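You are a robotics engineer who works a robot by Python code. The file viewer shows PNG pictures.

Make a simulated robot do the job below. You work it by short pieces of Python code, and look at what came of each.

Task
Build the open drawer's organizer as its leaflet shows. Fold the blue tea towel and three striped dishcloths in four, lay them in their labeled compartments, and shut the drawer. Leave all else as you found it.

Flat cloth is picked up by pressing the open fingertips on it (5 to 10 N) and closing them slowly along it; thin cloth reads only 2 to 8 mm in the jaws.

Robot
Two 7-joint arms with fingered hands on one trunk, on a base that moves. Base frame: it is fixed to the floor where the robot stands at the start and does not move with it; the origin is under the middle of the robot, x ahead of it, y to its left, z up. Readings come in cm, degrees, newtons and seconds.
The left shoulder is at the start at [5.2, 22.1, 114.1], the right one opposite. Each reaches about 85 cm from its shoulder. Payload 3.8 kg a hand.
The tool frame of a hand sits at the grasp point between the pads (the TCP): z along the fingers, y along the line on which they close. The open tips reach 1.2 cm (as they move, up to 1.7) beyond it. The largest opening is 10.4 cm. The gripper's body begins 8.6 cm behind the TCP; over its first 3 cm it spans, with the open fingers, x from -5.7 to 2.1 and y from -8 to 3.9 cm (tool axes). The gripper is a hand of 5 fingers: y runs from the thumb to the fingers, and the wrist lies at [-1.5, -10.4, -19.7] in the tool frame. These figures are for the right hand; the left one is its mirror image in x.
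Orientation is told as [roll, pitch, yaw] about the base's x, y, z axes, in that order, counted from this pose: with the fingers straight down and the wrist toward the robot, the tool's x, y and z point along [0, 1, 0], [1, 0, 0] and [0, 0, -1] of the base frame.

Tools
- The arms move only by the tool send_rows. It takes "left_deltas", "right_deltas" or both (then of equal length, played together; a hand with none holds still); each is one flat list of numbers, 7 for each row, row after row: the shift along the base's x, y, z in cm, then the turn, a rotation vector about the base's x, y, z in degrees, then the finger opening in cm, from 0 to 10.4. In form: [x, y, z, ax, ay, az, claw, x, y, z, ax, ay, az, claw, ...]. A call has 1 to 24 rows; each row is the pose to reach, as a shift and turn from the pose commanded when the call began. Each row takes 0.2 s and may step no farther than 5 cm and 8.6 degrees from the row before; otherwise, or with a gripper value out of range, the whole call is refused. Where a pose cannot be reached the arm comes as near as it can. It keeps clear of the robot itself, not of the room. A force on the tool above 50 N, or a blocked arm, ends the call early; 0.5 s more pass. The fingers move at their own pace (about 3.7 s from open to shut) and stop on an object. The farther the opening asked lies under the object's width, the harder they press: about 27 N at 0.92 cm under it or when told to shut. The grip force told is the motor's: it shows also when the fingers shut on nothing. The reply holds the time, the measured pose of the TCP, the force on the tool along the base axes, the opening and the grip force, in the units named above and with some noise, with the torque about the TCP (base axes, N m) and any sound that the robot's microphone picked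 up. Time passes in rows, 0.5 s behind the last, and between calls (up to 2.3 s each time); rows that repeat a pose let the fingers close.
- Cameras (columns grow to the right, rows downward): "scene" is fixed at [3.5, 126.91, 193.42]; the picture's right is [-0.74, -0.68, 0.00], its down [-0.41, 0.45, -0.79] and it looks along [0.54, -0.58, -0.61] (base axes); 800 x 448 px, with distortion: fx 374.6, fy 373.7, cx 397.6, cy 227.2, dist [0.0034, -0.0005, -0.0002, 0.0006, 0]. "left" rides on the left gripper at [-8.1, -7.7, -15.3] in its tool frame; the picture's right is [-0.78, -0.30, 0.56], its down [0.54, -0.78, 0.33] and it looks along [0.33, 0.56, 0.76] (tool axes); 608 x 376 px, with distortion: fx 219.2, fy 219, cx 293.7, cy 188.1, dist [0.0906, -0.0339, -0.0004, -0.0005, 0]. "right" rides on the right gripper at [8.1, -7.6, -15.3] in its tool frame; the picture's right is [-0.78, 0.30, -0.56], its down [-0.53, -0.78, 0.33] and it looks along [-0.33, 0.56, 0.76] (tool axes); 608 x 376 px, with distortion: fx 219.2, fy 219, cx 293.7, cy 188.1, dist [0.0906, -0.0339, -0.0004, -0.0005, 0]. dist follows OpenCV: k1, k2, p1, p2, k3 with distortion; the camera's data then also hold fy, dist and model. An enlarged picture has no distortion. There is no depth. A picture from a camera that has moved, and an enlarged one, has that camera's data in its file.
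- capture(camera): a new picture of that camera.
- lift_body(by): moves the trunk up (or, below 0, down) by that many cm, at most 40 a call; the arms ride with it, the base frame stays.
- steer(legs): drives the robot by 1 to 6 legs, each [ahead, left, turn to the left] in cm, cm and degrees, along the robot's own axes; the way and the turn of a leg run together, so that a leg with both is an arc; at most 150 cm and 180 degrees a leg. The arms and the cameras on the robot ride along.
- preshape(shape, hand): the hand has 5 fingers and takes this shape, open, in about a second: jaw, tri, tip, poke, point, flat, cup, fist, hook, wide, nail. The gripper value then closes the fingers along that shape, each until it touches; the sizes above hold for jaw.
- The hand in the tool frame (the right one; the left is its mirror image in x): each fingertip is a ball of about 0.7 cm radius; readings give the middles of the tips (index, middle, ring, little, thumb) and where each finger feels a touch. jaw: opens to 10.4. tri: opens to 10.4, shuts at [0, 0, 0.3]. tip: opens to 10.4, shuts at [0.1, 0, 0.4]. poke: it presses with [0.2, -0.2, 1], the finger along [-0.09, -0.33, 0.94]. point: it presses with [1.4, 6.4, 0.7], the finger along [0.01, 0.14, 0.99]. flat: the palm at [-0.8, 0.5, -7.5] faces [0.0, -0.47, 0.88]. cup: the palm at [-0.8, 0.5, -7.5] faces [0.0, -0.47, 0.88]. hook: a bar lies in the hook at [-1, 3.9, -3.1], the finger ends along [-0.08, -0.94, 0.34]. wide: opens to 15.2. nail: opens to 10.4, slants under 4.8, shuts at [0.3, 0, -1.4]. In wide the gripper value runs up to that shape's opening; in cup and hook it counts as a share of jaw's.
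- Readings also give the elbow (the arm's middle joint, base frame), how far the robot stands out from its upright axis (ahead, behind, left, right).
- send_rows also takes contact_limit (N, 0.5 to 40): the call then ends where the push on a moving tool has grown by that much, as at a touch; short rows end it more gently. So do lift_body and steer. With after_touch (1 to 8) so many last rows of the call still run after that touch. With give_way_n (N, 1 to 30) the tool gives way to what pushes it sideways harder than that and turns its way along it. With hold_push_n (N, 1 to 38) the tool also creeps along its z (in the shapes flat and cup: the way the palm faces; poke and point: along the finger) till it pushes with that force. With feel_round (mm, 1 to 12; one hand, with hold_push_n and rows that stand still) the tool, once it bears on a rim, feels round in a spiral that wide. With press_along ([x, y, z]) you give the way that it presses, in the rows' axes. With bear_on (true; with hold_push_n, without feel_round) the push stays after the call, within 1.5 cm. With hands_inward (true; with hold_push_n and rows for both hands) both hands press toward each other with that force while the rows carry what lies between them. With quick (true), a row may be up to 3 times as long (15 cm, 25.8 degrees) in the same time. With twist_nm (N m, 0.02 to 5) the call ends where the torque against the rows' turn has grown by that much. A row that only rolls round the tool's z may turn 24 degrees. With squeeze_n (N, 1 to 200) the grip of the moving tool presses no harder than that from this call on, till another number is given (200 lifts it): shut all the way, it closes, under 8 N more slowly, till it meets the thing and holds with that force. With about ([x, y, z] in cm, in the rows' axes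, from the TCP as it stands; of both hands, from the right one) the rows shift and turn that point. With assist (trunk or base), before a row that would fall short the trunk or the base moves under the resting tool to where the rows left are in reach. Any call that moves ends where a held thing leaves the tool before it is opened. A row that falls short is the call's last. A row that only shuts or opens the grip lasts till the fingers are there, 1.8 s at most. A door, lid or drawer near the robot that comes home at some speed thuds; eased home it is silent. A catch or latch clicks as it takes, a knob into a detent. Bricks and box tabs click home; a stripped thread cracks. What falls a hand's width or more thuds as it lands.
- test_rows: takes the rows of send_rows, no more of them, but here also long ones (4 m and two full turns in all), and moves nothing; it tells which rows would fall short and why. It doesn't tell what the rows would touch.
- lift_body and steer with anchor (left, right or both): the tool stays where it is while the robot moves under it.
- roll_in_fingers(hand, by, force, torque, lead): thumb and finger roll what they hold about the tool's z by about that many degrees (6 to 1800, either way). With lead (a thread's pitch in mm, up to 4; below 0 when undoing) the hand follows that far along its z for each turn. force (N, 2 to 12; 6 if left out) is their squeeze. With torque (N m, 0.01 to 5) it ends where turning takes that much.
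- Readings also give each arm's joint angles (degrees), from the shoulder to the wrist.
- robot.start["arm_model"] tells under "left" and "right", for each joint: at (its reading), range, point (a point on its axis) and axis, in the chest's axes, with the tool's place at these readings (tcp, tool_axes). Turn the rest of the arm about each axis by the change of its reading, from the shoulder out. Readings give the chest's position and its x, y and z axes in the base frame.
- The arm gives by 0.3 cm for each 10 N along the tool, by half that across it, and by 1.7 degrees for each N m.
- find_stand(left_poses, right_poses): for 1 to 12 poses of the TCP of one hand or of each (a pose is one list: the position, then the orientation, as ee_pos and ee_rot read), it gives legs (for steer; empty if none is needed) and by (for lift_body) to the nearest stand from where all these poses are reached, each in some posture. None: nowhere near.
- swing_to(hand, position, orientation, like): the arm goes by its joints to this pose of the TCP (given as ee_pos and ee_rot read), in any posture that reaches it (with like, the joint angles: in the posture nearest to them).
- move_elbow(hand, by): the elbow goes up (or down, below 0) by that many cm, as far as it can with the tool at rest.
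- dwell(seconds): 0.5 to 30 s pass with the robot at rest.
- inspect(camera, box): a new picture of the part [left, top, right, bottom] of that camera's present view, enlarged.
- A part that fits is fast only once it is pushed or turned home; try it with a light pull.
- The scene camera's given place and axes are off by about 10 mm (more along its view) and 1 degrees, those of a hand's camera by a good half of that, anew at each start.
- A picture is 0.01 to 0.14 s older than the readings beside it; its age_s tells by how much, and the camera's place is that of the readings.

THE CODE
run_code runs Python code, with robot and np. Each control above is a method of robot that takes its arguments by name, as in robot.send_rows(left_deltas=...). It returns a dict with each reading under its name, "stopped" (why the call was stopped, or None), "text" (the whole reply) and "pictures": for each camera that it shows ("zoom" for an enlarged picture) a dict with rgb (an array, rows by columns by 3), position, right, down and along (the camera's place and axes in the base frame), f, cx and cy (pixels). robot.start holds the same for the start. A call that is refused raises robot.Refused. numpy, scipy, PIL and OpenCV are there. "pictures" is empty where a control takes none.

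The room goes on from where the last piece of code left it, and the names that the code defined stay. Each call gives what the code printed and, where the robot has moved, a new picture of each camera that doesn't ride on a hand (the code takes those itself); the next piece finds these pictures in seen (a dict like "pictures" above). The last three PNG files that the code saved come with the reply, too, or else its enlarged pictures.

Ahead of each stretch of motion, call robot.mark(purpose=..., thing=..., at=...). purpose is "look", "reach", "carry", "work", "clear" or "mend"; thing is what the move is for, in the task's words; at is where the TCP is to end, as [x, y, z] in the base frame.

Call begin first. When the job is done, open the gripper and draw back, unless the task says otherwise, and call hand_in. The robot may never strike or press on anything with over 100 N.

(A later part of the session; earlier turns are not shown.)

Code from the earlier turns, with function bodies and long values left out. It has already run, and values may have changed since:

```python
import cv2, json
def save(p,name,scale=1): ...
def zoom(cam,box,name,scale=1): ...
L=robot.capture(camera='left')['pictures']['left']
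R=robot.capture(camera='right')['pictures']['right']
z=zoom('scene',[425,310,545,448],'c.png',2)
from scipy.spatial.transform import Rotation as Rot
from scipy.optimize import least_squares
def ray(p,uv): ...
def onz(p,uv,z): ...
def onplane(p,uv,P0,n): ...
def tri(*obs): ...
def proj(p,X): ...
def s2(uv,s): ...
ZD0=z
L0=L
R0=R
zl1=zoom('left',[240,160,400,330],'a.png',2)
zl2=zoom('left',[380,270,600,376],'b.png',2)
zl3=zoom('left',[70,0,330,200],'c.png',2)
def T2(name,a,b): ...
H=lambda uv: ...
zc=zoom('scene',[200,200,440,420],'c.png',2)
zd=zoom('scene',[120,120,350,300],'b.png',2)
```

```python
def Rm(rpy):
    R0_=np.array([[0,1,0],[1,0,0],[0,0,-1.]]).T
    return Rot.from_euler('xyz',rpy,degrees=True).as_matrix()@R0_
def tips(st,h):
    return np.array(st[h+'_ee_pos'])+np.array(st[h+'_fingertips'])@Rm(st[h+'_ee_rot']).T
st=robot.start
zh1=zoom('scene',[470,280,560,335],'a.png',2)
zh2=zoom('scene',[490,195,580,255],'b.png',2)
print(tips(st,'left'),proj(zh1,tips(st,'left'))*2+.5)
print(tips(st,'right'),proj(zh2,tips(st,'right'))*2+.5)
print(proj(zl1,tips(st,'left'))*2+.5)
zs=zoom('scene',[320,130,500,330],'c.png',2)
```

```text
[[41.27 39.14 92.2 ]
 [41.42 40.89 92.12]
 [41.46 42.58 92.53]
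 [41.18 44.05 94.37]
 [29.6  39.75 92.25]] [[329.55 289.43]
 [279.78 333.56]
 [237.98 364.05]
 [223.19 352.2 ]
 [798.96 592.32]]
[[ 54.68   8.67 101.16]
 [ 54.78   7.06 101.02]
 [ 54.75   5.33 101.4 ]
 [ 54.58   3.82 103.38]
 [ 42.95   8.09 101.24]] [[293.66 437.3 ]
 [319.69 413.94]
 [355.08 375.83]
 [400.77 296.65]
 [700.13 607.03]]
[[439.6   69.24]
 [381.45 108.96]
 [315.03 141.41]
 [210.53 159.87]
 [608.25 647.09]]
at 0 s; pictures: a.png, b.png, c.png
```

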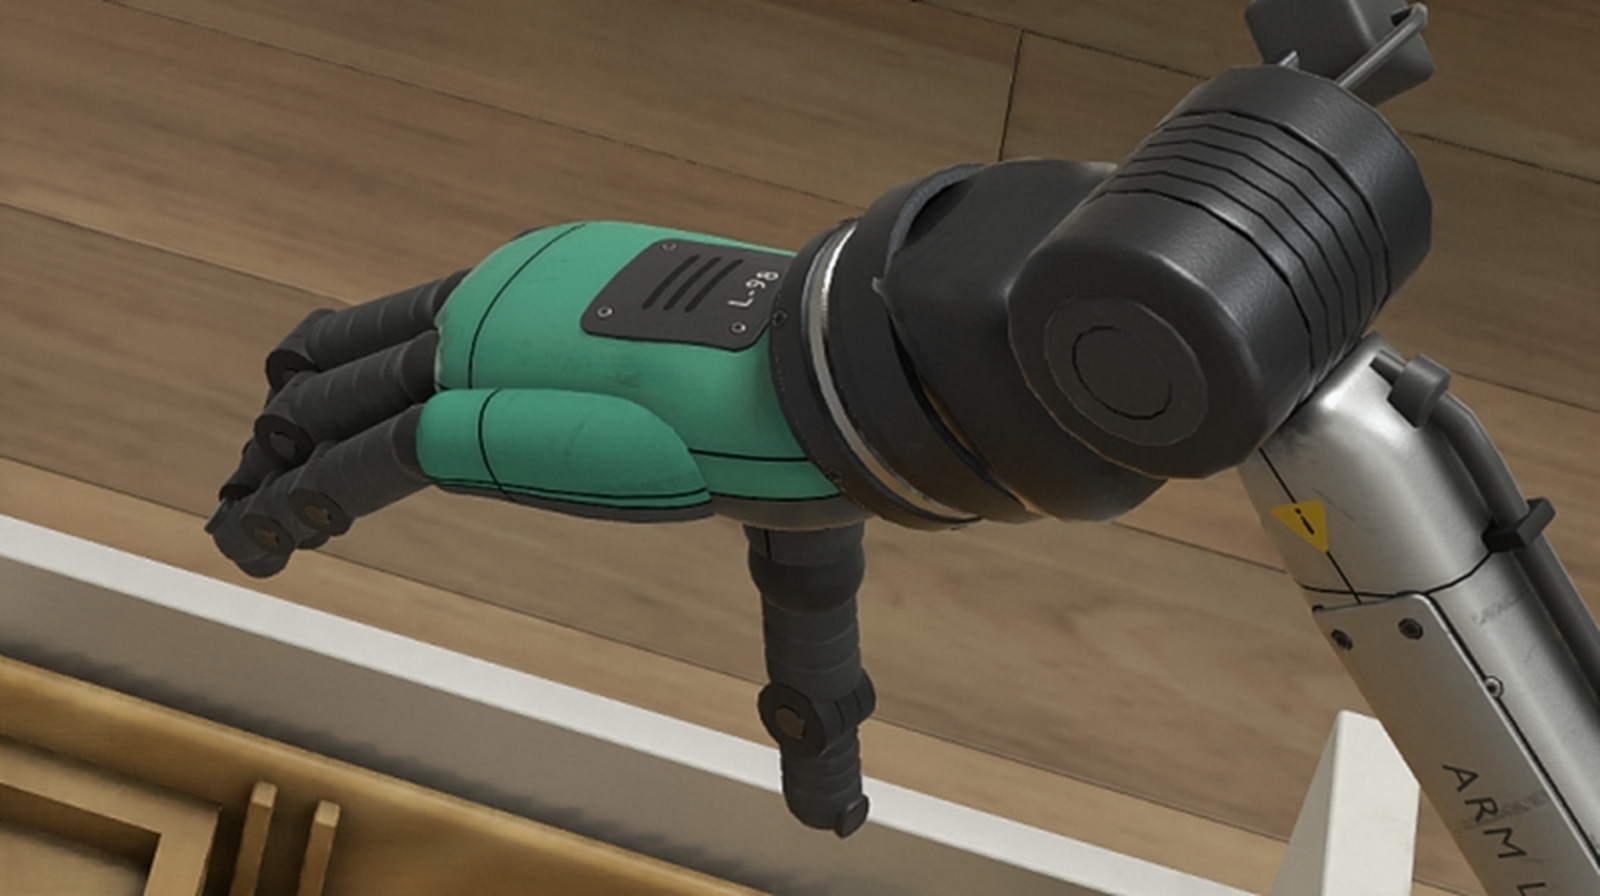

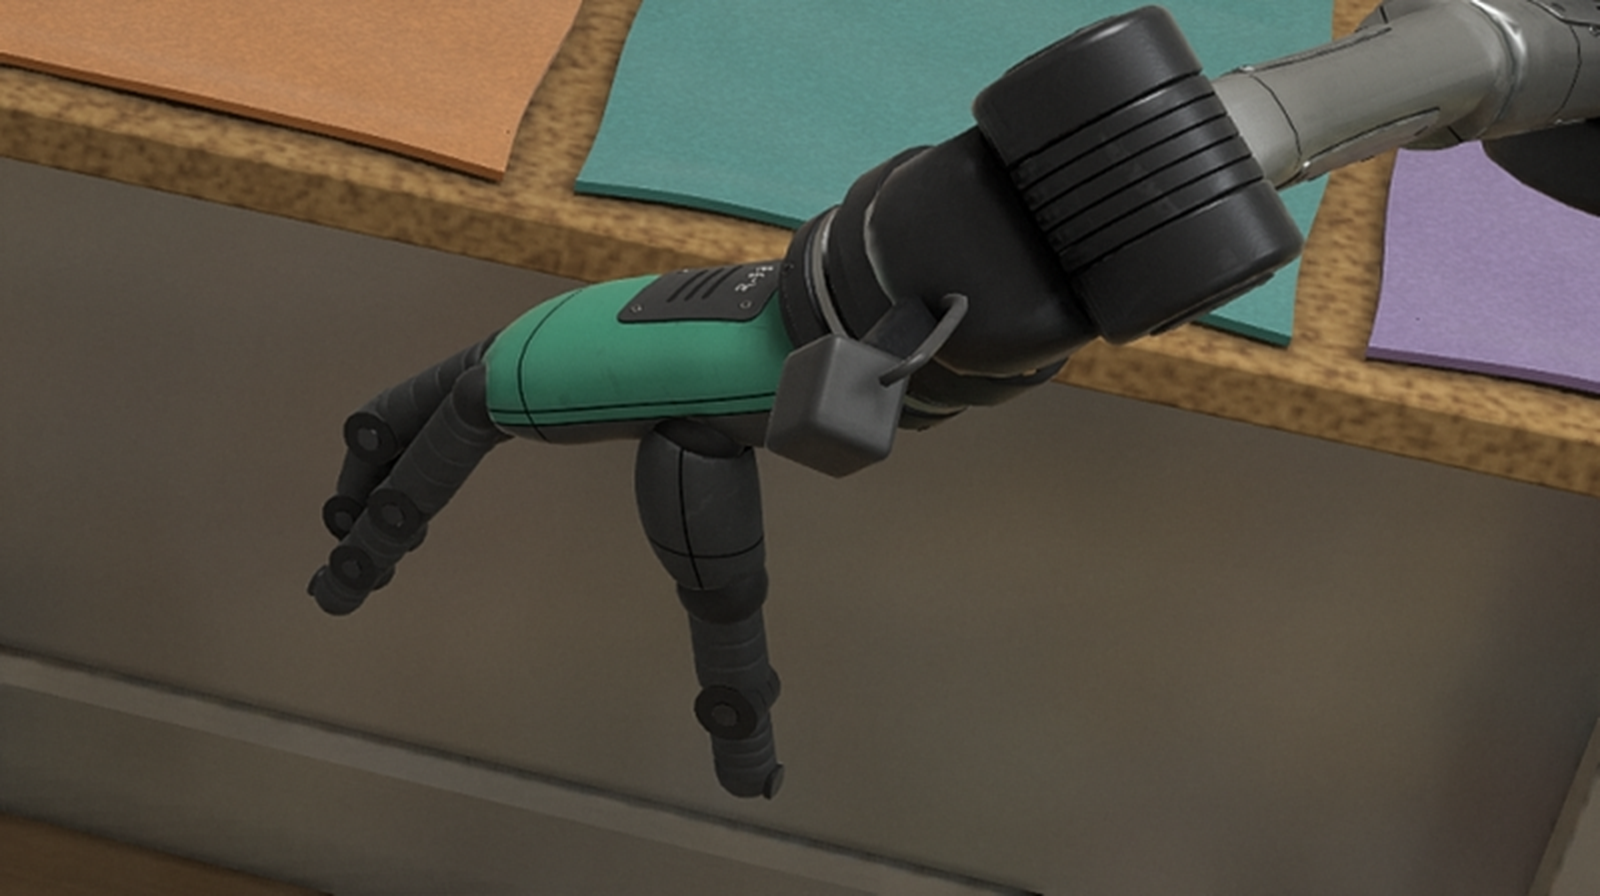

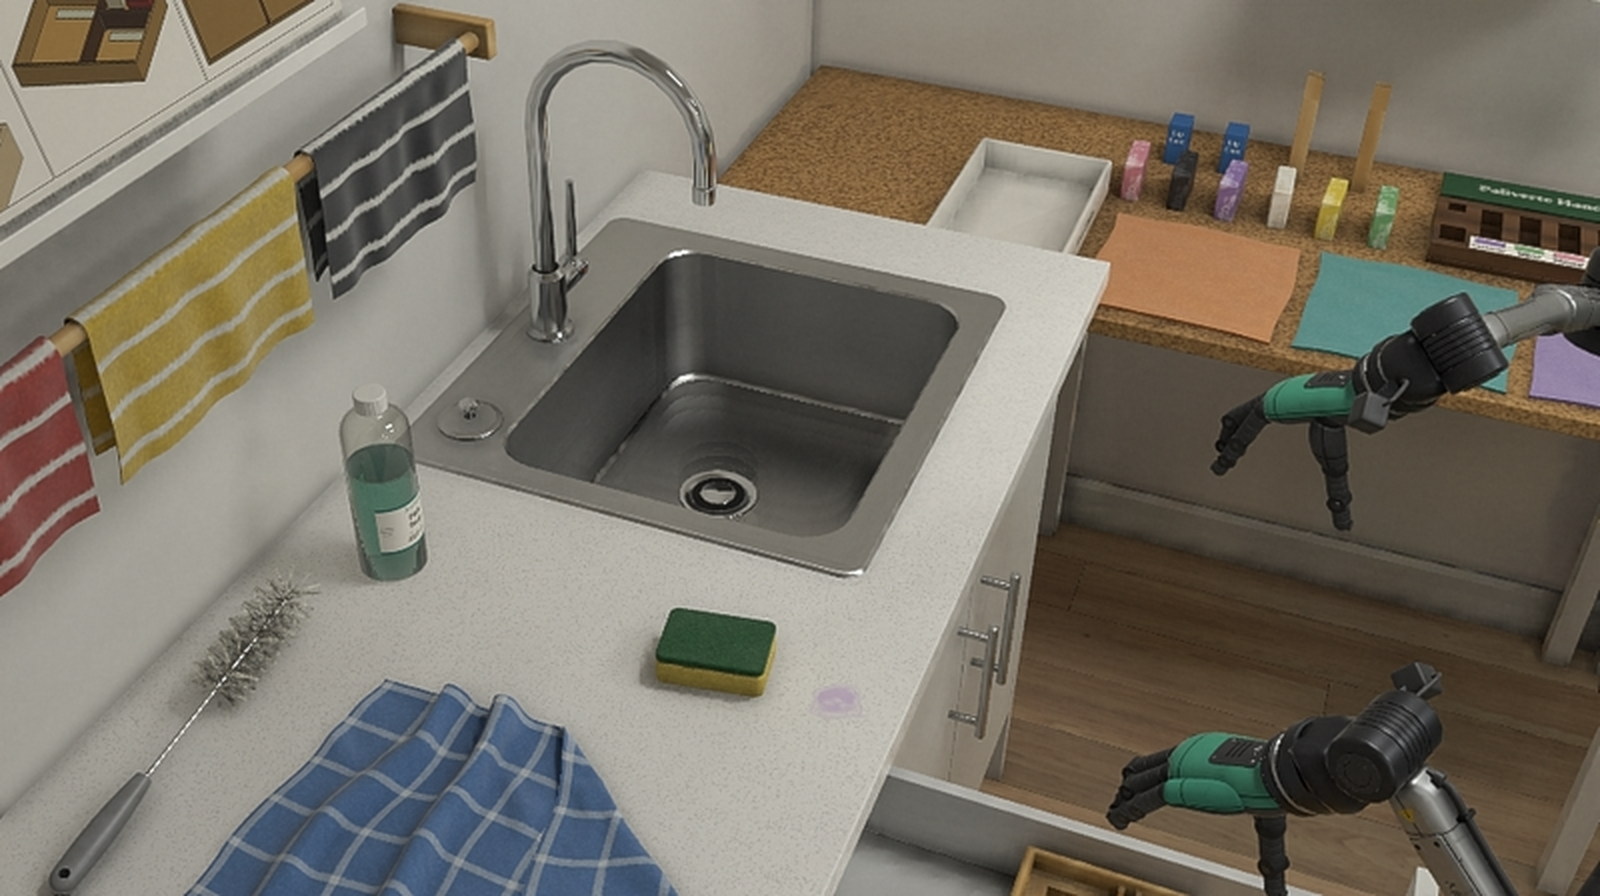

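```python
zr1=zoom('right',[200,120,460,330],'a.png',2)
zr2=zoom('right',[0,0,300,210],'b.png',2)
print(proj(zr1,tips(st,'right'))*2+.5)
zl4=zoom('left',[330,0,540,150],'c.png',2)
```

```text
[[524.92 202.16]
 [566.92 233.24]
 [620.92 262.42]
 [710.79 272.92]
 [387.86 674.7 ]]
at 0 s; pictures: a.png, b.png, c.png
```

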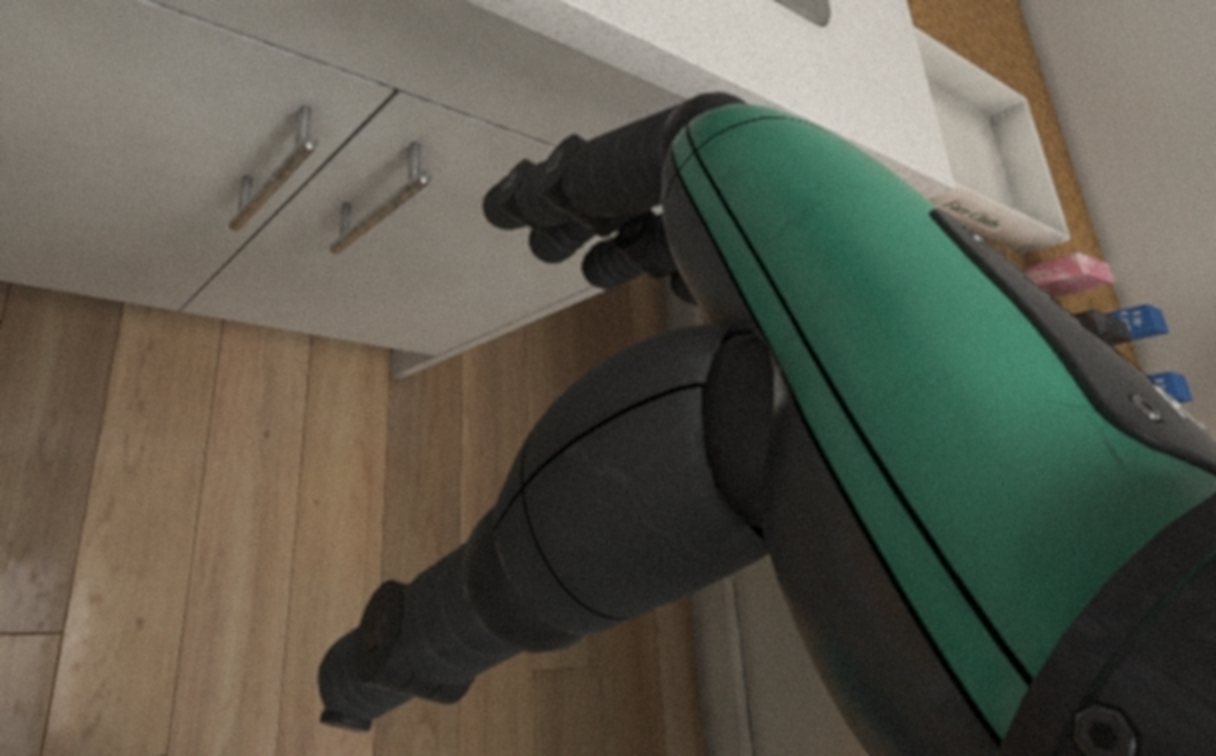

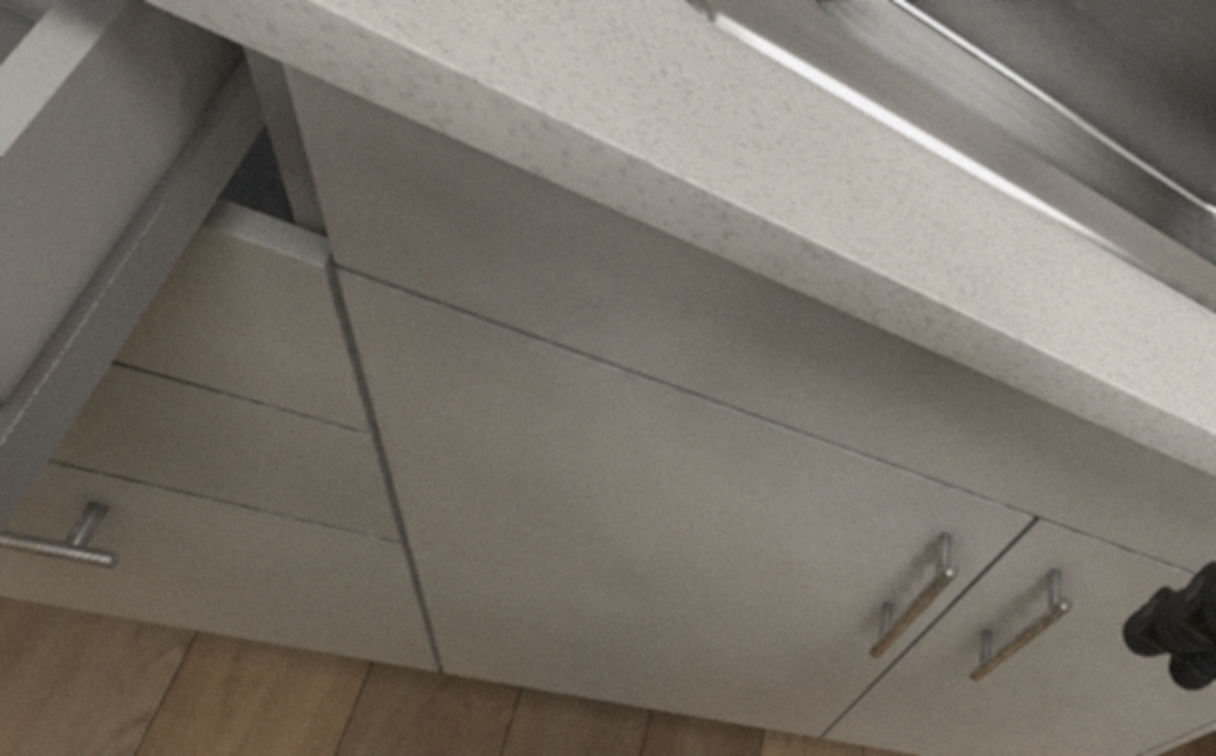

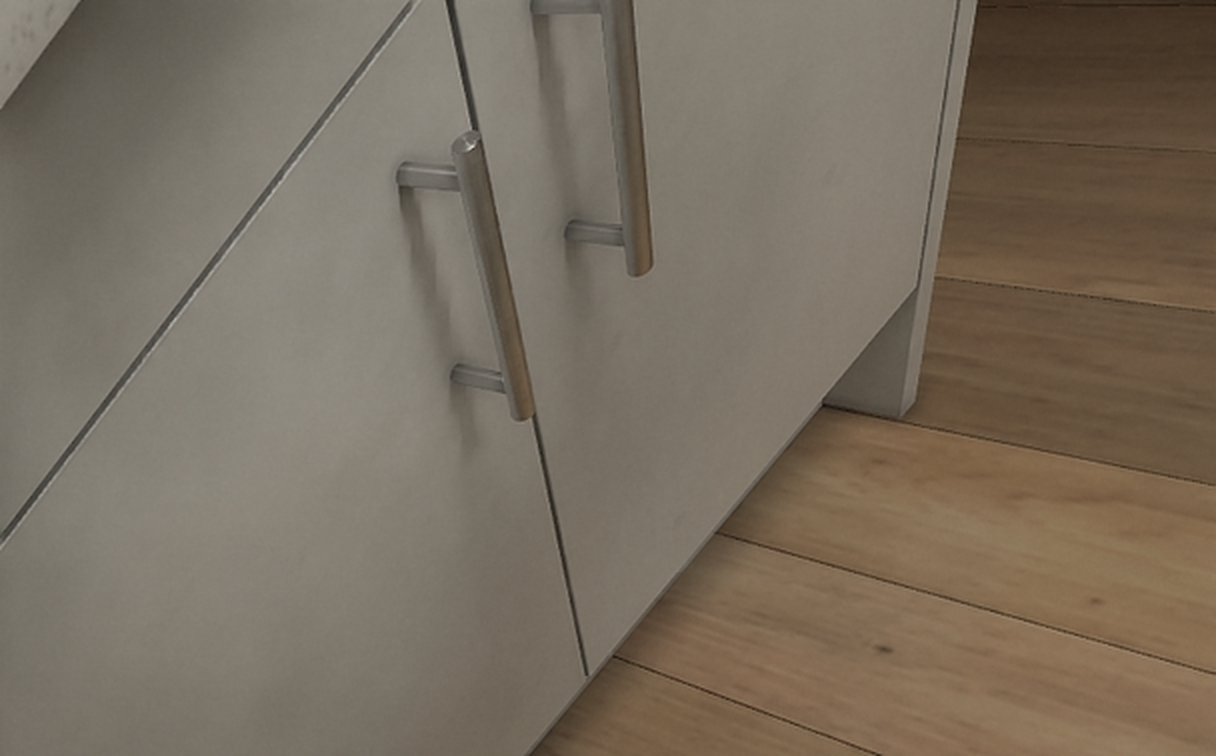

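```python
def Cmat(p): return np.stack([p['right'],p['down'],p['along']],1)
def orth(M):
    U,_,Vt=np.linalg.svd(M); return U@Vt
def corr(p,c):
    q=dict(p); C=orth(Cmat(p)); C2=C@Rot.from_rotvec(np.radians(c[:3])).as_matrix()
    q['right'],q['down'],q['along']=C2.T; q['position']=p['position']+C@np.array(c[3:6]); return q
def Kz(a):
    a=np.radians(a); return np.array([[np.cos(a),-np.sin(a),0],[np.sin(a),np.cos(a),0],[0,0,1]])
OBS=[]  # (cam,pic,uv,point,sigma_px)
def ob(cam,p,uv,pt,s=1.5): OBS.append((cam,p,H(uv),pt,s))
PTS={}
INIT={'yaw':21.,'oyaw':21.}
def pt(name,spec,frame='yaw'): PTS[name]=(spec,frame)
def getp(name,V):
    spec,fr=PTS[name]
    x=np.array([V[s] if isinstance(s,str) else s for s in spec],float)
    return Kz(V[fr])@x if fr else x
def free(name): pt(name,(name+'_u',name+'_v',name+'_z'))
pt('C1',('uf','vl','zc'));pt('C2',('ub','vl','zc'));pt('C3',('uf','vr','zc'));pt('C4',('ub','vr','zc'))
ob('scene',zc,(1047,845),'C1');ob('scene',zc,(347,558),'C2');ob('left',zl3,(163,630),'C2',2)
ob('scene',zs,(1109,263),'C3');ob('scene',zs,(655,172),'C4');ob('right',R0,(778,52),'C4',1.5)
pt('h1t',('hu','h1v','hzt'));pt('h1b',('hu','h1v','hzb'));pt('h2t',('hu','h2v','hzt'));pt('h2b',('hu','h2v','hzb'))
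ob('scene',zs,(993,627),'h1t');ob('left',zl4,(467,143),'h1t');ob('right',zr2,(950,573),'h1t')
ob('scene',zs,(980,735),'h1b');ob('left',zl4,(522,414),'h1b');ob('right',zr2,(876,653),'h1b')
ob('scene',zs,(1017,575),'h2t');ob('right',zr2,(1065,605),'h2t')
ob('scene',zs,(1001,681),'h2b');ob('left',zl4,(640,269),'h2b');ob('right',zr2,(976,676),'h2b')
pt('fl',('flu','flv',0.));ob('scene',zs,(1000,780),'fl',2);ob('left',zl4,(903,416),'fl',2);ob('right',zr1,(396,378),'fl',2)
pt('st',('stu','stv','zc'));ob('scene',zs,(837,699),'st',2);ob('left',zl3,(658,378),'st',2)
pt('dj',('du','h1v_','dz'));ob('right',zr2,(334,265),'dj');ob('left',zl3,(951,511),'dj')
pt('dj2',('du','dj2v','dz'));ob('right',zr2,(1036,518),'dj2')
pt('dj3',('du','h1v_','dz3'));ob('right',zr2,(441,671),'dj3');ob('left',zl1,(821,217),'dj3')
pt('dj4',('du','dj2v','dz3'));ob('right',zr2,(823,736),'dj4');ob('left',zl4,(586,675),'dj4')
o='oyaw'
pt('oFR',('ouf','ovr','ozt'),o);ob('scene',ZD0,(648,58),'oFR',2);ob('left',zl1,(500,70),'oFR',2)
pt('oNR',('oun','ovr','ozt'),o);ob('scene',ZD0,(1136,208),'oNR',2);ob('left',zl2,(585,440),'oNR',5)
pt('oNRi',('ouni','ovri','ozt'),o);ob('scene',ZD0,(1121,214),'oNRi',2);ob('left',zl2,(495,431),'oNRi',3)
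pt('dNRi',('duni','dvri','dzt'));ob('scene',ZD0,(1166,177),'dNRi');ob('left',zl2,(718,498),'dNRi')
pt('pFR',('pu1','pv0','pz'),o);ob('scene',ZD0,(675,116),'pFR',1);ob('left',zl1,(533,163),'pFR',1)
pt('pNR',('pu0','pv0','pz'),o);ob('scene',ZD0,(741,136),'pNR',1);ob('left',zl1,(598,226),'pNR',1)
pt('pFL',('pu1','pv1','pz'),o);ob('scene',ZD0,(640,224),'pFL',1);ob('left',zl1,(401,329),'pFL',1)
pt('pNL',('pu0','pv1','pz'),o);ob('scene',ZD0,(709,244),'pNL',1);ob('left',zl1,(455,402),'pNL',1)
pt('lFR',('lu1','lv0','oz0'),o);ob('scene',ZD0,(797,209),'lFR',1);ob('left',zl1,(696,347),'lFR',1)
pt('lNR',('lu0','lv0','oz0'),o);ob('scene',ZD0,(851,225),'lNR',1);ob('left',zl1,(762,410),'lNR',1)
pt('tFR',('tu1','tv0','oz0'),o);ob('scene',ZD0,(569,447),'tFR',1);ob('left',zl1,(256,581),'tFR',1)
pt('tFL',('tu1','tv1','oz0'),o);ob('scene',ZD0,(497,677),'tFL',1);ob('left',L0,(394,694),'tFL',1)
tl=tips(st,'left');tr=tips(st,'right')
for i in range(5): pt('tl%d'%i,tuple(tl[i]),None); pt('tr%d'%i,tuple(tr[i]),None)
ob('scene',zh1,(822,795),'tl4',7);ob('scene',zh2,(745,768),'tr4',7);ob('scene',zh2,(338,590),'tr0',7)
for i,uv in ((0,(462,95)),(1,(405,135)),(2,(340,163)),(4,(628,680))): ob('left',zl1,uv,'tl%d'%i,3)
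for i,uv in ((0,(508,205)),(1,(553,238)),(2,(607,263)),(4,(355,685))): ob('right',zr1,uv,'tr%d'%i,3)
CAL={c:np.zeros(6) for c in('scene','left','right')}
V={}
def solve(verbose=True):
    global V
    names=sorted({s for sp,fr in PTS.values() for s in sp if isinstance(s,str)}|{fr for sp,fr in PTS.values() if fr})
    x0=np.concatenate([CAL['scene'],CAL['left'],CAL['right'],[V.get(n,INIT.get(n,50.)) for n in names]])
    sig=np.array([1.2,1.2,1.2,.8,.8,1.2]+[.7,.7,.7,.5,.5,.7]*2)
    def res(x):
        cal={'scene':x[:6],'left':x[6:12],'right':x[12:18]};W=dict(zip(names,x[18:]))
        cache={};r=[]
        for cam,p,uv,n,s in OBS:
            if id(p) not in cache: cache[id(p)]=corr(p,cal[cam])
            r+=list((proj(cache[id(p)],getp(n,W))[0]-uv)/s)
        return np.concatenate([r,x[:18]/sig])
    so=least_squares(res,x0,loss='soft_l1')
    x=so.x; CAL.update(scene=x[:6],left=x[6:12],right=x[12:18]); V=dict(zip(names,x[18:]))
    if verbose:
        print(CAL); print({k:round(float(v),2) for k,v in V.items()})
        r=res(x)
        print([(o_[0],o_[3],r[2*i:2*i+2].round(1).tolist()) for i,o_ in enumerate(OBS) if np.abs(r[2*i:2*i+2]).max()>1.2])
INIT.update(uf=80,ub=135,vl=70,vr=-60,zc=88,hu=80,h1v=-20,h2v=-25,hzt=60,hzb=50,flu=80,flv=-60,stu=85,stv=15,du=80,h1v_=15,dz=70,dz3=10,dj2v=-22,ouf=60,ovr=22,ozt=78,oun=32,ouni=33,ovri=23,duni=31,dvri=21,dzt=80,pu1=58,pu0=54,pv0=24,pv1=32,pz=77,lu1=50,lu0=47,lv0=25,oz0=73,tu1=58,tv0=45,tv1=58)
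solve()
```

```text
{'scene': array([ 1.33, -0.51, -0.91,  0.47,  0.06,  1.04]), 'left': array([ 0.6 ,  0.14, -0.15, -0.48, -0.37, -0.58]), 'right': array([-0.13,  0.11, -0.34,  0.44, -0.11,  0.32])}
{'dj2v': -22.21, 'du': 77.57, 'duni': 33.19, 'dvri': 20.14, 'dz': 73.45, 'dz3': 16.65, 'dzt': 84.53, 'flu': 77.88, 'flv': -61.08, 'h1v': -17.61, 'h1v_': 15.31, 'h2v': -26.84, 'hu': 73.66, 'hzb': 53.22, 'hzt': 69.72, 'lu0': 48.38, 'lu1': 51.37, 'lv0': 23.84, 'ouf': 61.36, 'oun': 34.22, 'ouni': 34.98, 'ovr': 20.7, 'ovri': 21.44, 'oyaw': 21.54, 'oz0': 77.37, 'ozt': 82.3, 'pu0': 55.31, 'pu1': 59.09, 'pv0': 22.65, 'pv1': 30.41, 'pz': 80.45, 'stu': 79.25, 'stv': 19.69, 'tu1': 59.34, 'tv0': 42.93, 'tv1': 55.9, 'ub': 134.7, 'uf': 73.28, 'vl': 67.46, 'vr': -61.52, 'yaw': 21.29, 'zc': 91.14}
[('left', 'C2', [-0.3, 1.4]), ('scene', 'C4', [-3.2, -0.3]), ('right', 'h1t', [0.3, -1.3]), ('left', 'dj3', [-0.1, -1.8]), ('left', 'tFL', [-0.3, -1.2]), ('left', 'tl4', [0.5, -2.5])]
at 0 s; pictures: none, as the robot has not moved
```

```python
YAW=21.35
KM=Kz(YAW)
toK=lambda X:np.array(X,float)@KM
toB=lambda X:np.array(X,float)@KM.T
def cz(cam,p,uv,z,s=2): return toK(onz(corr(p,CAL[cam]),s2(uv,s),z))
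def cu(cam,p,uv,u,s=2): return toK(onplane(corr(p,CAL[cam]),s2(uv,s),toB([u,0,0]),toB([1,0,0])))
def cv_(cam,p,uv,v,s=2): return toK(onplane(corr(p,CAL[cam]),s2(uv,s),toB([0,v,0]),toB([0,1,0])))
def ctri(*obs):
    X,e=tri(*[(corr(p,CAL[c]),H(uv)) for c,p,uv in obs]); return toK(X),e
zo1=zoom('scene',[440,315,520,375],'a.png',2)
zo2=zoom('scene',[425,360,535,448],'b.png',2)
zo3=zoom('scene',[460,345,560,448],'c.png',2)
```

```text
at 0 s; pictures: a.png, b.png, c.png
```

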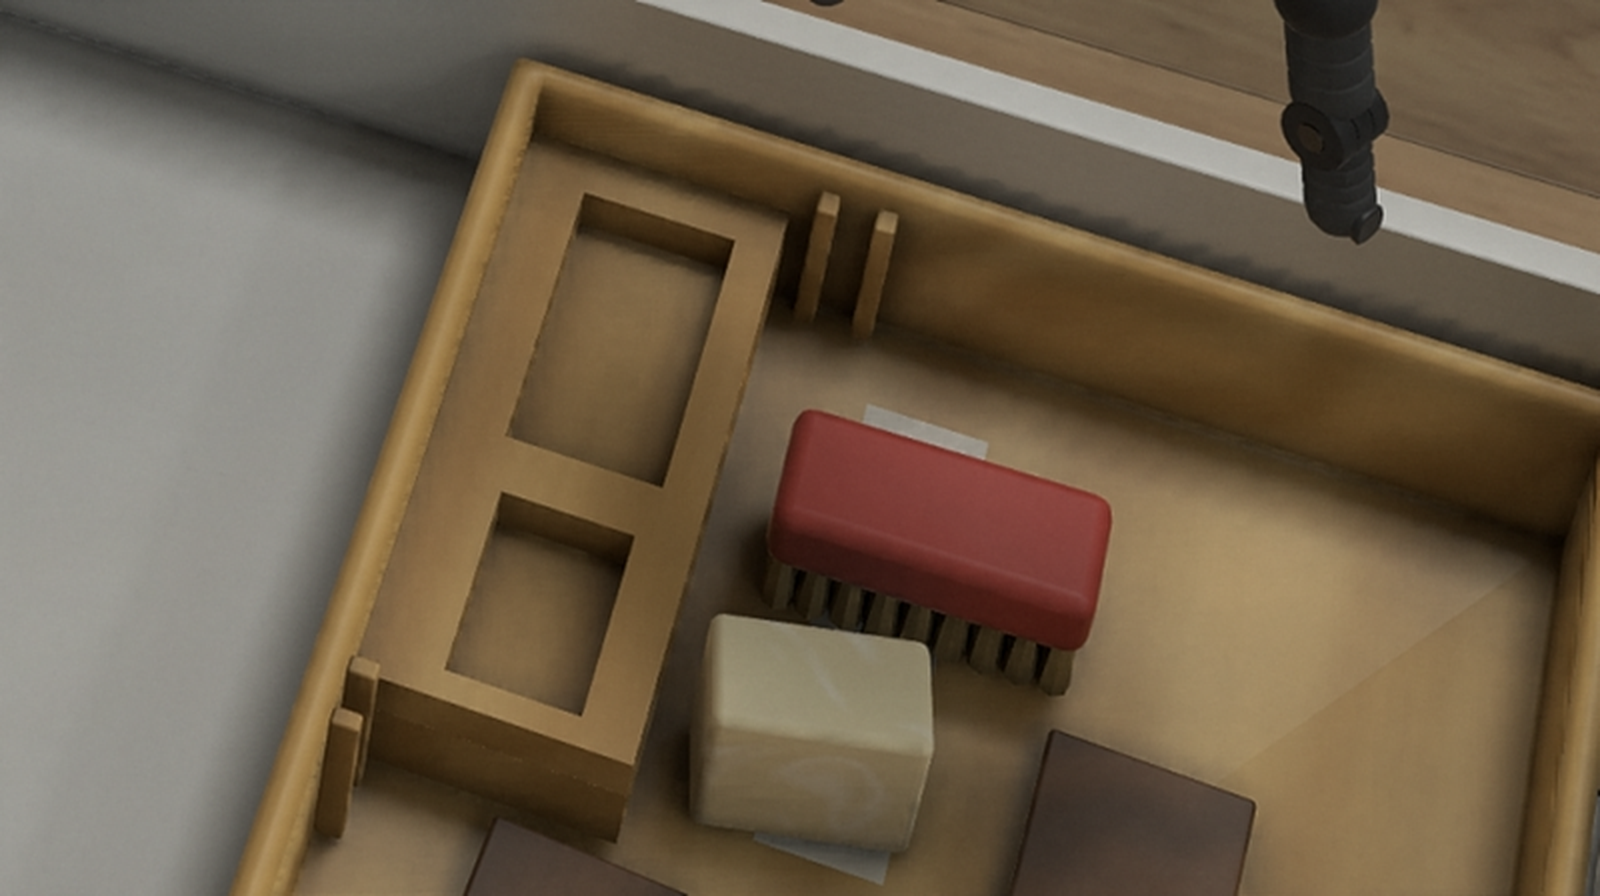

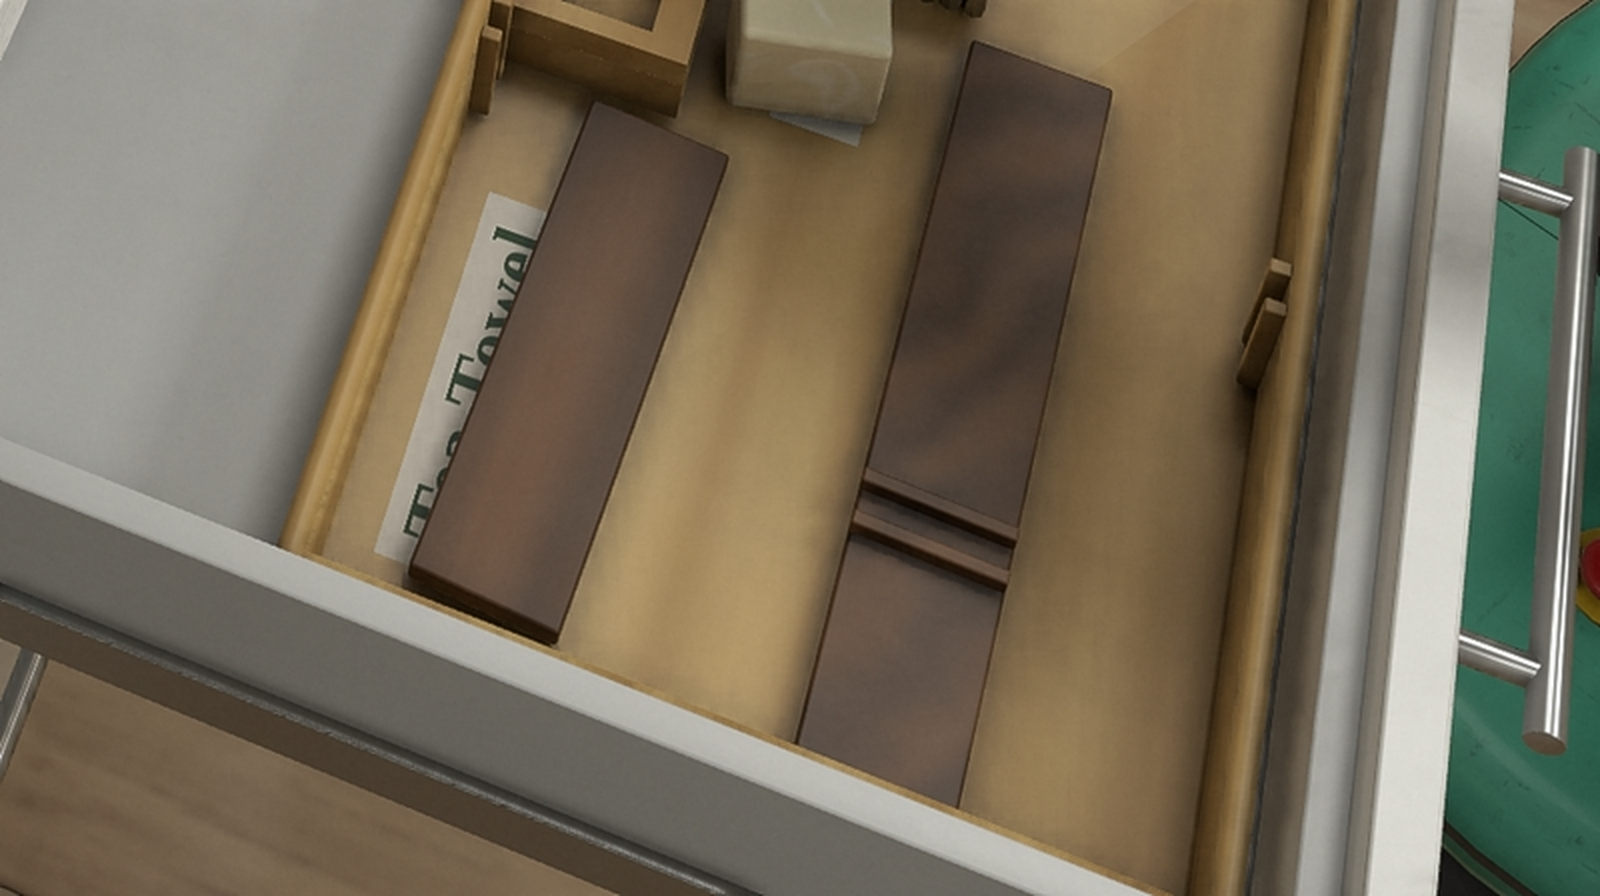

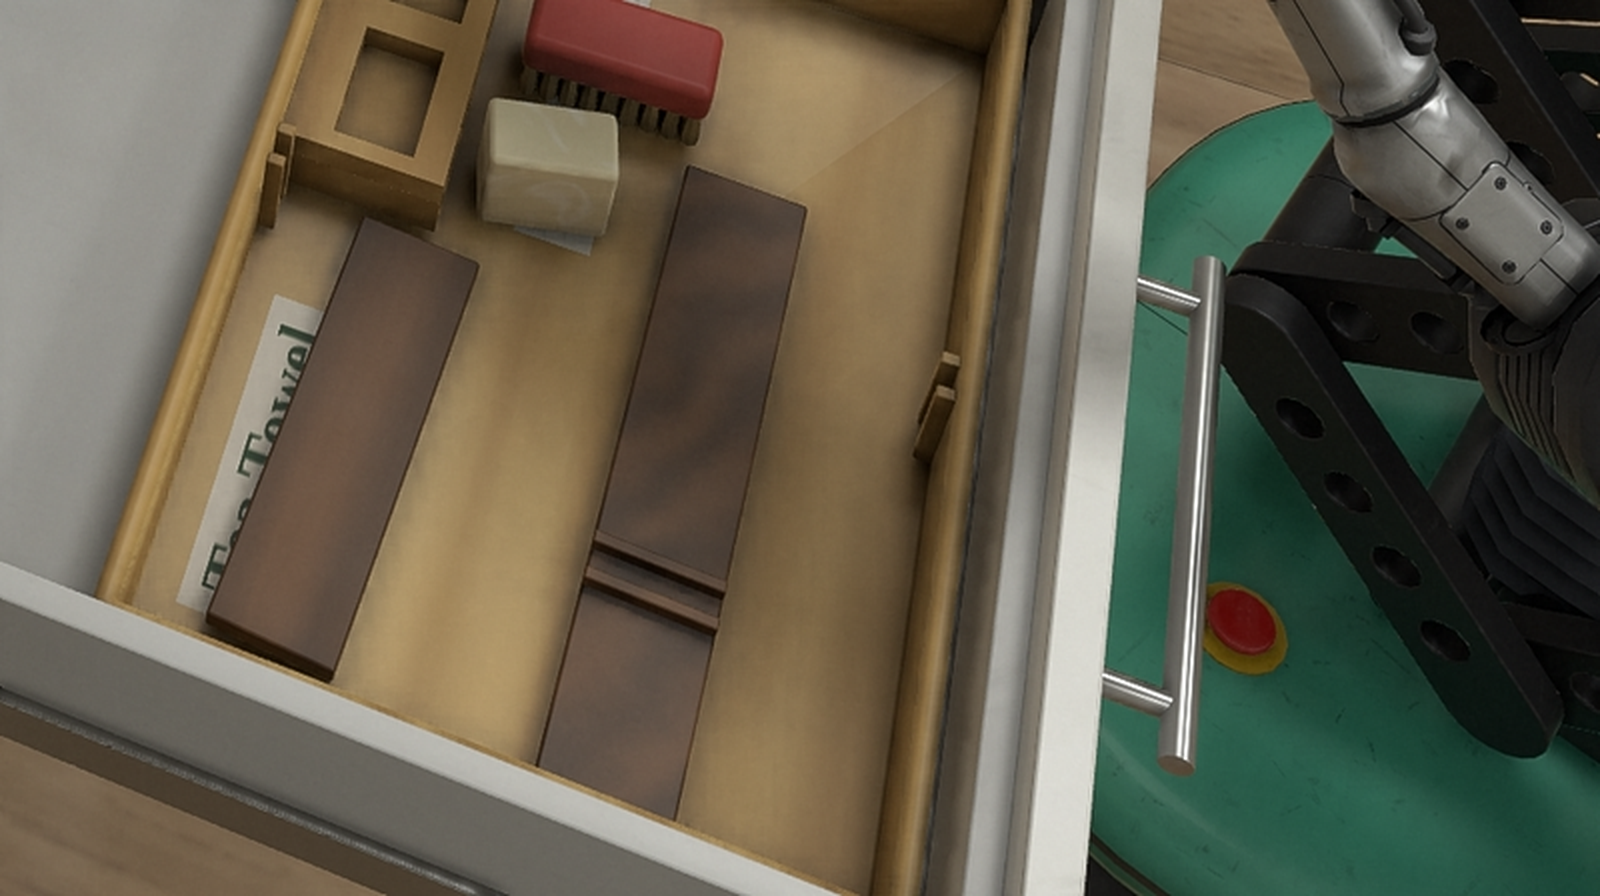

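```python
S='scene';z0=77.37
print('long div', [cz(S,zo2,uv,z0+.6) for uv in [(974,41),(1112,90),(797,742),(958,806)]])
print('long ribs', [cz(S,zo2,uv,z0+1.1) for uv in [(866,468),(1019,528),(864,479),(1017,540),(856,508),(1009,569),(853,519),(1007,581)]])
print('short div', [cz(S,zo2,uv,z0+.6) for uv in [(594,101),(729,155),(410,567),(558,633)]], 'bottom',cz(S,zo2,(556,645),z0))
print('far ribs bottom',[cz(S,zo1,uv,z0) for uv in [(316,832),(339,838),(363,786)]])
print('right ribs bottom',[cz(S,zo1,uv,z0) for uv in [(795,319),(811,324),(852,334),(868,339)]])
print('near ribs bottom',[cz(S,zo2,uv,z0) for uv in [(1237,381),(1255,389)]])
for zt in (81.3,81.8):
  print(zt,'far ribs top',[cz(S,zo1,uv,zt) for uv in [(357,657),(380,664),(352,668),(377,675),(338,708),(363,714),(333,719),(359,727)]])
  print(zt,'right ribs top',[cz(S,zo1,uv,zt) for uv in [(823,192),(840,196),(818,207),(835,211),(881,210),(898,215),(877,227),(894,231)]])
  print(zt,'near ribs top',[cz(S,zo2,uv,zt) for uv in [(1273,258),(1292,264),(1270,269),(1290,276),(1267,297),(1287,304),(1264,309),(1284,316)]])
print('block',[cz(S,zo1,uv,80.45) for uv in [(787,217),(633,766),(379,679)]],cz(S,zo1,(615,842),z0))
print('pocket brush',[cz(S,zo1,uv,80.45) for uv in [(584,194),(735,241),(663,488),(507,436)]])
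print('pocket soap',[cz(S,zo1,uv,80.45) for uv in [(501,491),(634,536),(582,716),(445,669)]])
print('pocket depth',cv_(S,zo1,(575,230),22.65),cv_(S,zo1,(724,275),22.65),cv_(S,zo1,(494,527),32.4))
print('left wall',[cz(S,zo2,uv,82.3) for uv in [(312,555),(1180,895),(280,543)]])
print('drawer left wall',[cz(S,zo2,uv,84.53) for uv in [(0,437),(1160,895),(0,477),(1030,895)]])
print('soap bottom',[cz(S,zo1,uv,z0) for uv in [(692,820),(908,853)]])
for zt in (81.9,82.4): print('soap top',zt,[cz(S,zo1,uv,zt) for uv in [(712,612),(932,642),(935,752),(700,722)]])
print('brush bottom',[cz(S,zo1,uv,z0) for uv in [(770,607),(1060,695)]])
for zt in (81.,81.9): print('brush top',zt,[cz(S,zo1,uv,zt) for uv in [(798,407),(1115,498),(1097,615),(773,520)]])
print('brush tri',ctri((S,zo1,(808,413)),('left',zl1,(562,382))),ctri((S,zo1,(1106,502)),('left',zl1,(735,555))))
print('soap tri',ctri((S,zo1,(928,647)),('left',zl1,(460,706))))
print('handle',[cu(S,zo3,uv,26) for uv in [(1209,262),(1177,765)]],[cz(S,zo3,uv,80) for uv in [(1209,262),(1177,765),(1140,288),(1105,683)]])
print('front panel',[cz(S,ZD0,uv,87) for uv in [(1213,88),(1240,98)]])
print('towel',[cz(S,zc,uv,91.2) for uv in [(559,579),(789,334),(950,377),(1080,577),(1000,755),(908,554)]])
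print('sponge',[cz(S,zc,uv,91.2) for uv in [(1035,335),(1133,349)]],'bottle',cz(S,zc,(796,225),91.2),'bbrush',[cz(S,zc,uv,92.2) for uv in [(495,515),(710,245)]])
print('sink',[cz(S,zs,uv,91.3) for uv in [(862,578),(418,462),(1005,300),(550,330)]])
print('bracket wall',[cu(S,zd,uv,134.7) for uv in [(297,668),(1215,60),(475,330)]])
```

```text
long div [array([45.41, 31.85, 77.97]), array([40.78, 31.95, 77.97]), array([46.1 , 57.07, 77.97]), array([41.42, 57.08, 77.97])]
long ribs [array([45.87, 48.42, 78.47]), array([41.2 , 48.52, 78.47]), array([45.86, 48.79, 78.47]), array([41.19, 48.91, 78.47]), array([45.91, 49.79, 78.47]), array([41.26, 49.9 , 78.47]), array([45.93, 50.16, 78.47]), array([41.26, 50.28, 78.47])]
short div [array([56.83, 39.  , 77.97]), array([52.18, 39.24, 77.97]), array([58.02, 56.43, 77.97]), array([53.37, 56.65, 77.97])] bottom [53.35 56.71 77.37]
far ribs bottom [array([60.63, 40.52, 77.37]), array([60.1 , 40.46, 77.37]), array([59.95, 38.96, 77.37])]
right ribs bottom [array([53.47, 22.15, 77.37]), array([53.06, 22.14, 77.37]), array([52.05, 22.05, 77.37]), array([51.65, 22.05, 77.37])]
near ribs bottom [array([35.51, 40.48, 77.37]), array([34.95, 40.54, 77.37])]
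81.3 far ribs top [array([60.61, 38.44, 81.3 ]), array([60.07, 38.42, 81.3 ]), array([60.63, 38.76, 81.3 ]), array([60.06, 38.72, 81.3 ]), array([60.65, 39.88, 81.3 ]), array([60.08, 39.82, 81.3 ]), array([60.67, 40.2 , 81.3 ]), array([60.07, 40.17, 81.3 ])]
81.3 right ribs top [array([53.49, 21.3 , 81.3 ]), array([53.08, 21.26, 81.3 ]), array([53.51, 21.8 , 81.3 ]), array([53.1 , 21.77, 81.3 ]), array([52.05, 21.3 , 81.3 ]), array([51.63, 21.29, 81.3 ]), array([52.04, 21.85, 81.3 ]), array([51.63, 21.81, 81.3 ])]
81.3 near ribs top [array([35.44, 38.47, 81.3 ]), array([34.86, 38.45, 81.3 ]), array([35.48, 38.89, 81.3 ]), array([34.87, 38.89, 81.3 ]), array([35.46, 39.89, 81.3 ]), array([34.85, 39.89, 81.3 ]), array([35.49, 40.33, 81.3 ]), array([34.89, 40.33, 81.3 ])]
81.8 far ribs top [array([60.55, 38.79, 81.8 ]), array([60.02, 38.77, 81.8 ]), array([60.58, 39.11, 81.8 ]), array([60.01, 39.07, 81.8 ]), array([60.6 , 40.23, 81.8 ]), array([60.03, 40.16, 81.8 ]), array([60.62, 40.54, 81.8 ]), array([60.03, 40.51, 81.8 ])]
81.8 right ribs top [array([53.47, 21.73, 81.8 ]), array([53.06, 21.69, 81.8 ]), array([53.49, 22.23, 81.8 ]), array([53.08, 22.19, 81.8 ]), array([52.04, 21.73, 81.8 ]), array([51.62, 21.72, 81.8 ]), array([52.03, 22.28, 81.8 ]), array([51.62, 22.24, 81.8 ])]
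81.8 near ribs top [array([35.5 , 38.82, 81.8 ]), array([34.92, 38.8 , 81.8 ]), array([35.54, 39.23, 81.8 ]), array([34.94, 39.24, 81.8 ]), array([35.52, 40.23, 81.8 ]), array([34.92, 40.23, 81.8 ]), array([35.56, 40.67, 81.8 ]), array([34.96, 40.67, 81.8 ])]
block [array([54.19, 21.69, 80.45]), array([54.15, 38.2 , 80.45]), array([60.07, 38.22, 80.45])] [54.21 38.15 77.37]
pocket brush [array([59.03, 22.92, 80.45]), array([55.23, 22.9 , 80.45]), array([55.22, 30.66, 80.45]), array([59.01, 30.64, 80.45])]
pocket soap [array([58.75, 32.2 , 80.45]), array([55.55, 32.22, 80.45]), array([55.53, 37.38, 80.45]), array([58.74, 37.38, 80.45])]
pocket depth [59.12 22.65 78.7 ] [55.34 22.65 78.78] [58.75 32.4  79.32]
left wall [array([60.44, 59.43, 82.3 ]), array([35.7 , 59.33, 82.3 ]), array([61.42, 59.44, 82.3 ])]
drawer left wall [array([69.74, 60.72, 84.53]), array([36.47, 60.68, 84.53]), array([69.3 , 61.84, 84.53]), array([39.68, 61.99, 84.53])]
soap bottom [array([52.7 , 36.92, 77.37]), array([47.92, 35.87, 77.37])]
soap top 81.9 [array([53.34, 34.62, 81.9 ]), array([48.52, 33.49, 81.9 ]), array([47.91, 36.28, 81.9 ]), array([52.95, 37.54, 81.9 ])]
soap top 82.4 [array([53.32, 34.99, 82.4 ]), array([48.52, 33.86, 82.4 ]), array([47.92, 36.64, 82.4 ]), array([52.94, 37.89, 82.4 ])]
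brush bottom [array([52.25, 30.63, 77.37]), array([45.42, 30.39, 77.37])]
brush top 81.0 [array([52.73, 27.6 , 81.  ]), array([45.27, 27.29, 81.  ]), array([45.12, 30.65, 81.  ]), array([52.6 , 30.96, 81.  ])]
brush top 81.9 [array([52.7 , 28.31, 81.9 ]), array([45.31, 28.  , 81.9 ]), array([45.16, 31.34, 81.9 ]), array([52.58, 31.65, 81.9 ])]
brush tri (array([52.51, 27.32, 80.57]), [0.03, 0.03]) (array([45.37, 26.95, 80.3 ]), [0.06, 0.06])
soap tri (array([48.01, 34.72, 82.98]), [0.62, 0.62])
handle [array([26.  , 28.67, 78.34]), array([26.  , 49.22, 78.73])] [array([26.34, 29.94, 80.  ]), array([26.26, 49.97, 80.  ]), array([28.7 , 32.08, 80.  ]), array([28.73, 48.04, 80.  ])]
front panel [array([31.66, 15.16, 87.  ]), array([30.25, 15.31, 87.  ])]
towel [array([117.8 ,  62.54,  91.2 ]), array([115.65,  32.04,  91.2 ]), array([99.2 , 31.19, 91.2 ]), array([79.73, 46.64, 91.2 ]), array([79.04, 62.78, 91.2 ]), array([93.42, 49.89, 91.2 ])]
sponge [array([94.3 , 23.34, 91.2 ]), array([85.12, 21.52, 91.2 ])] bottle [123.39  18.28  91.2 ] bbrush [array([125.98,  59.98,  92.2 ]), array([128.91,  25.14,  92.2 ])]
sink [array([82.36,  3.99, 91.3 ]), array([129.11,   4.38,  91.3 ]), array([ 82.85, -48.43,  91.3 ]), array([128.24, -22.46,  91.3 ])]
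bracket wall [array([134.7 ,  75.44, 132.94]), array([134.7 ,  -8.88, 132.8 ]), array([134.7 ,  60.29, 143.91])]
at 0 s; pictures: none, as the robot has not moved
```

```python
zt1=zoom('scene',[520,140,800,448],'a.png',2)
zt2=zoom('scene',[60,310,400,448],'b.png',1.5)
def Kpose(P,rpyK):
    Rw=KM@Rm(rpyK); R0_=np.array([[0,1,0],[1,0,0],[0,0,-1.]]).T
    return list(map(float,toB(P)))+list(map(float,Rot.from_matrix(Rw@R0_.T).as_euler('xyz',degrees=True)))
for nm,l,r_ in [('org',[Kpose([47.8,39.6,81],[0,0,-90]),Kpose([52.5,33,81],[0,0,0])],[Kpose([43,40,78],[0,0,0]),Kpose([55,45,78],[0,0,0])]),
   ('towel',[Kpose([116,61,92],[0,0,0])],[Kpose([116,33,92],[0,0,0])]),
   ('rail',[Kpose([123,66,120],[0,-90,0])],[Kpose([123,44,120],[0,-90,0])])]:
    r=robot.find_stand(left_poses=l,right_poses=r_); print(nm,{k:v for k,v in r.items() if k!='pictures'})
```

```text
solution.py:74: UserWarning: Gimbal lock detected. Setting third angle to zero since it is not possible to uniquely determine all angles.
org {'stopped': None, 'text': 'legs: [[-7.5, 37.5, 0.0]]\nby: -10.0', 'legs': [[-7.5, 37.5, 0.0]], 'by': -10.0}
towel {'stopped': None, 'text': 'legs: None\nby: None', 'legs': None, 'by': None}
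rail {'stopped': None, 'text': 'legs: [[15.0, 97.5, 0.0]]\nby: -20.0', 'legs': [[15.0, 97.5, 0.0]], 'by': -20.0}
at 0 s; pictures: scene, a.png, b.png
```

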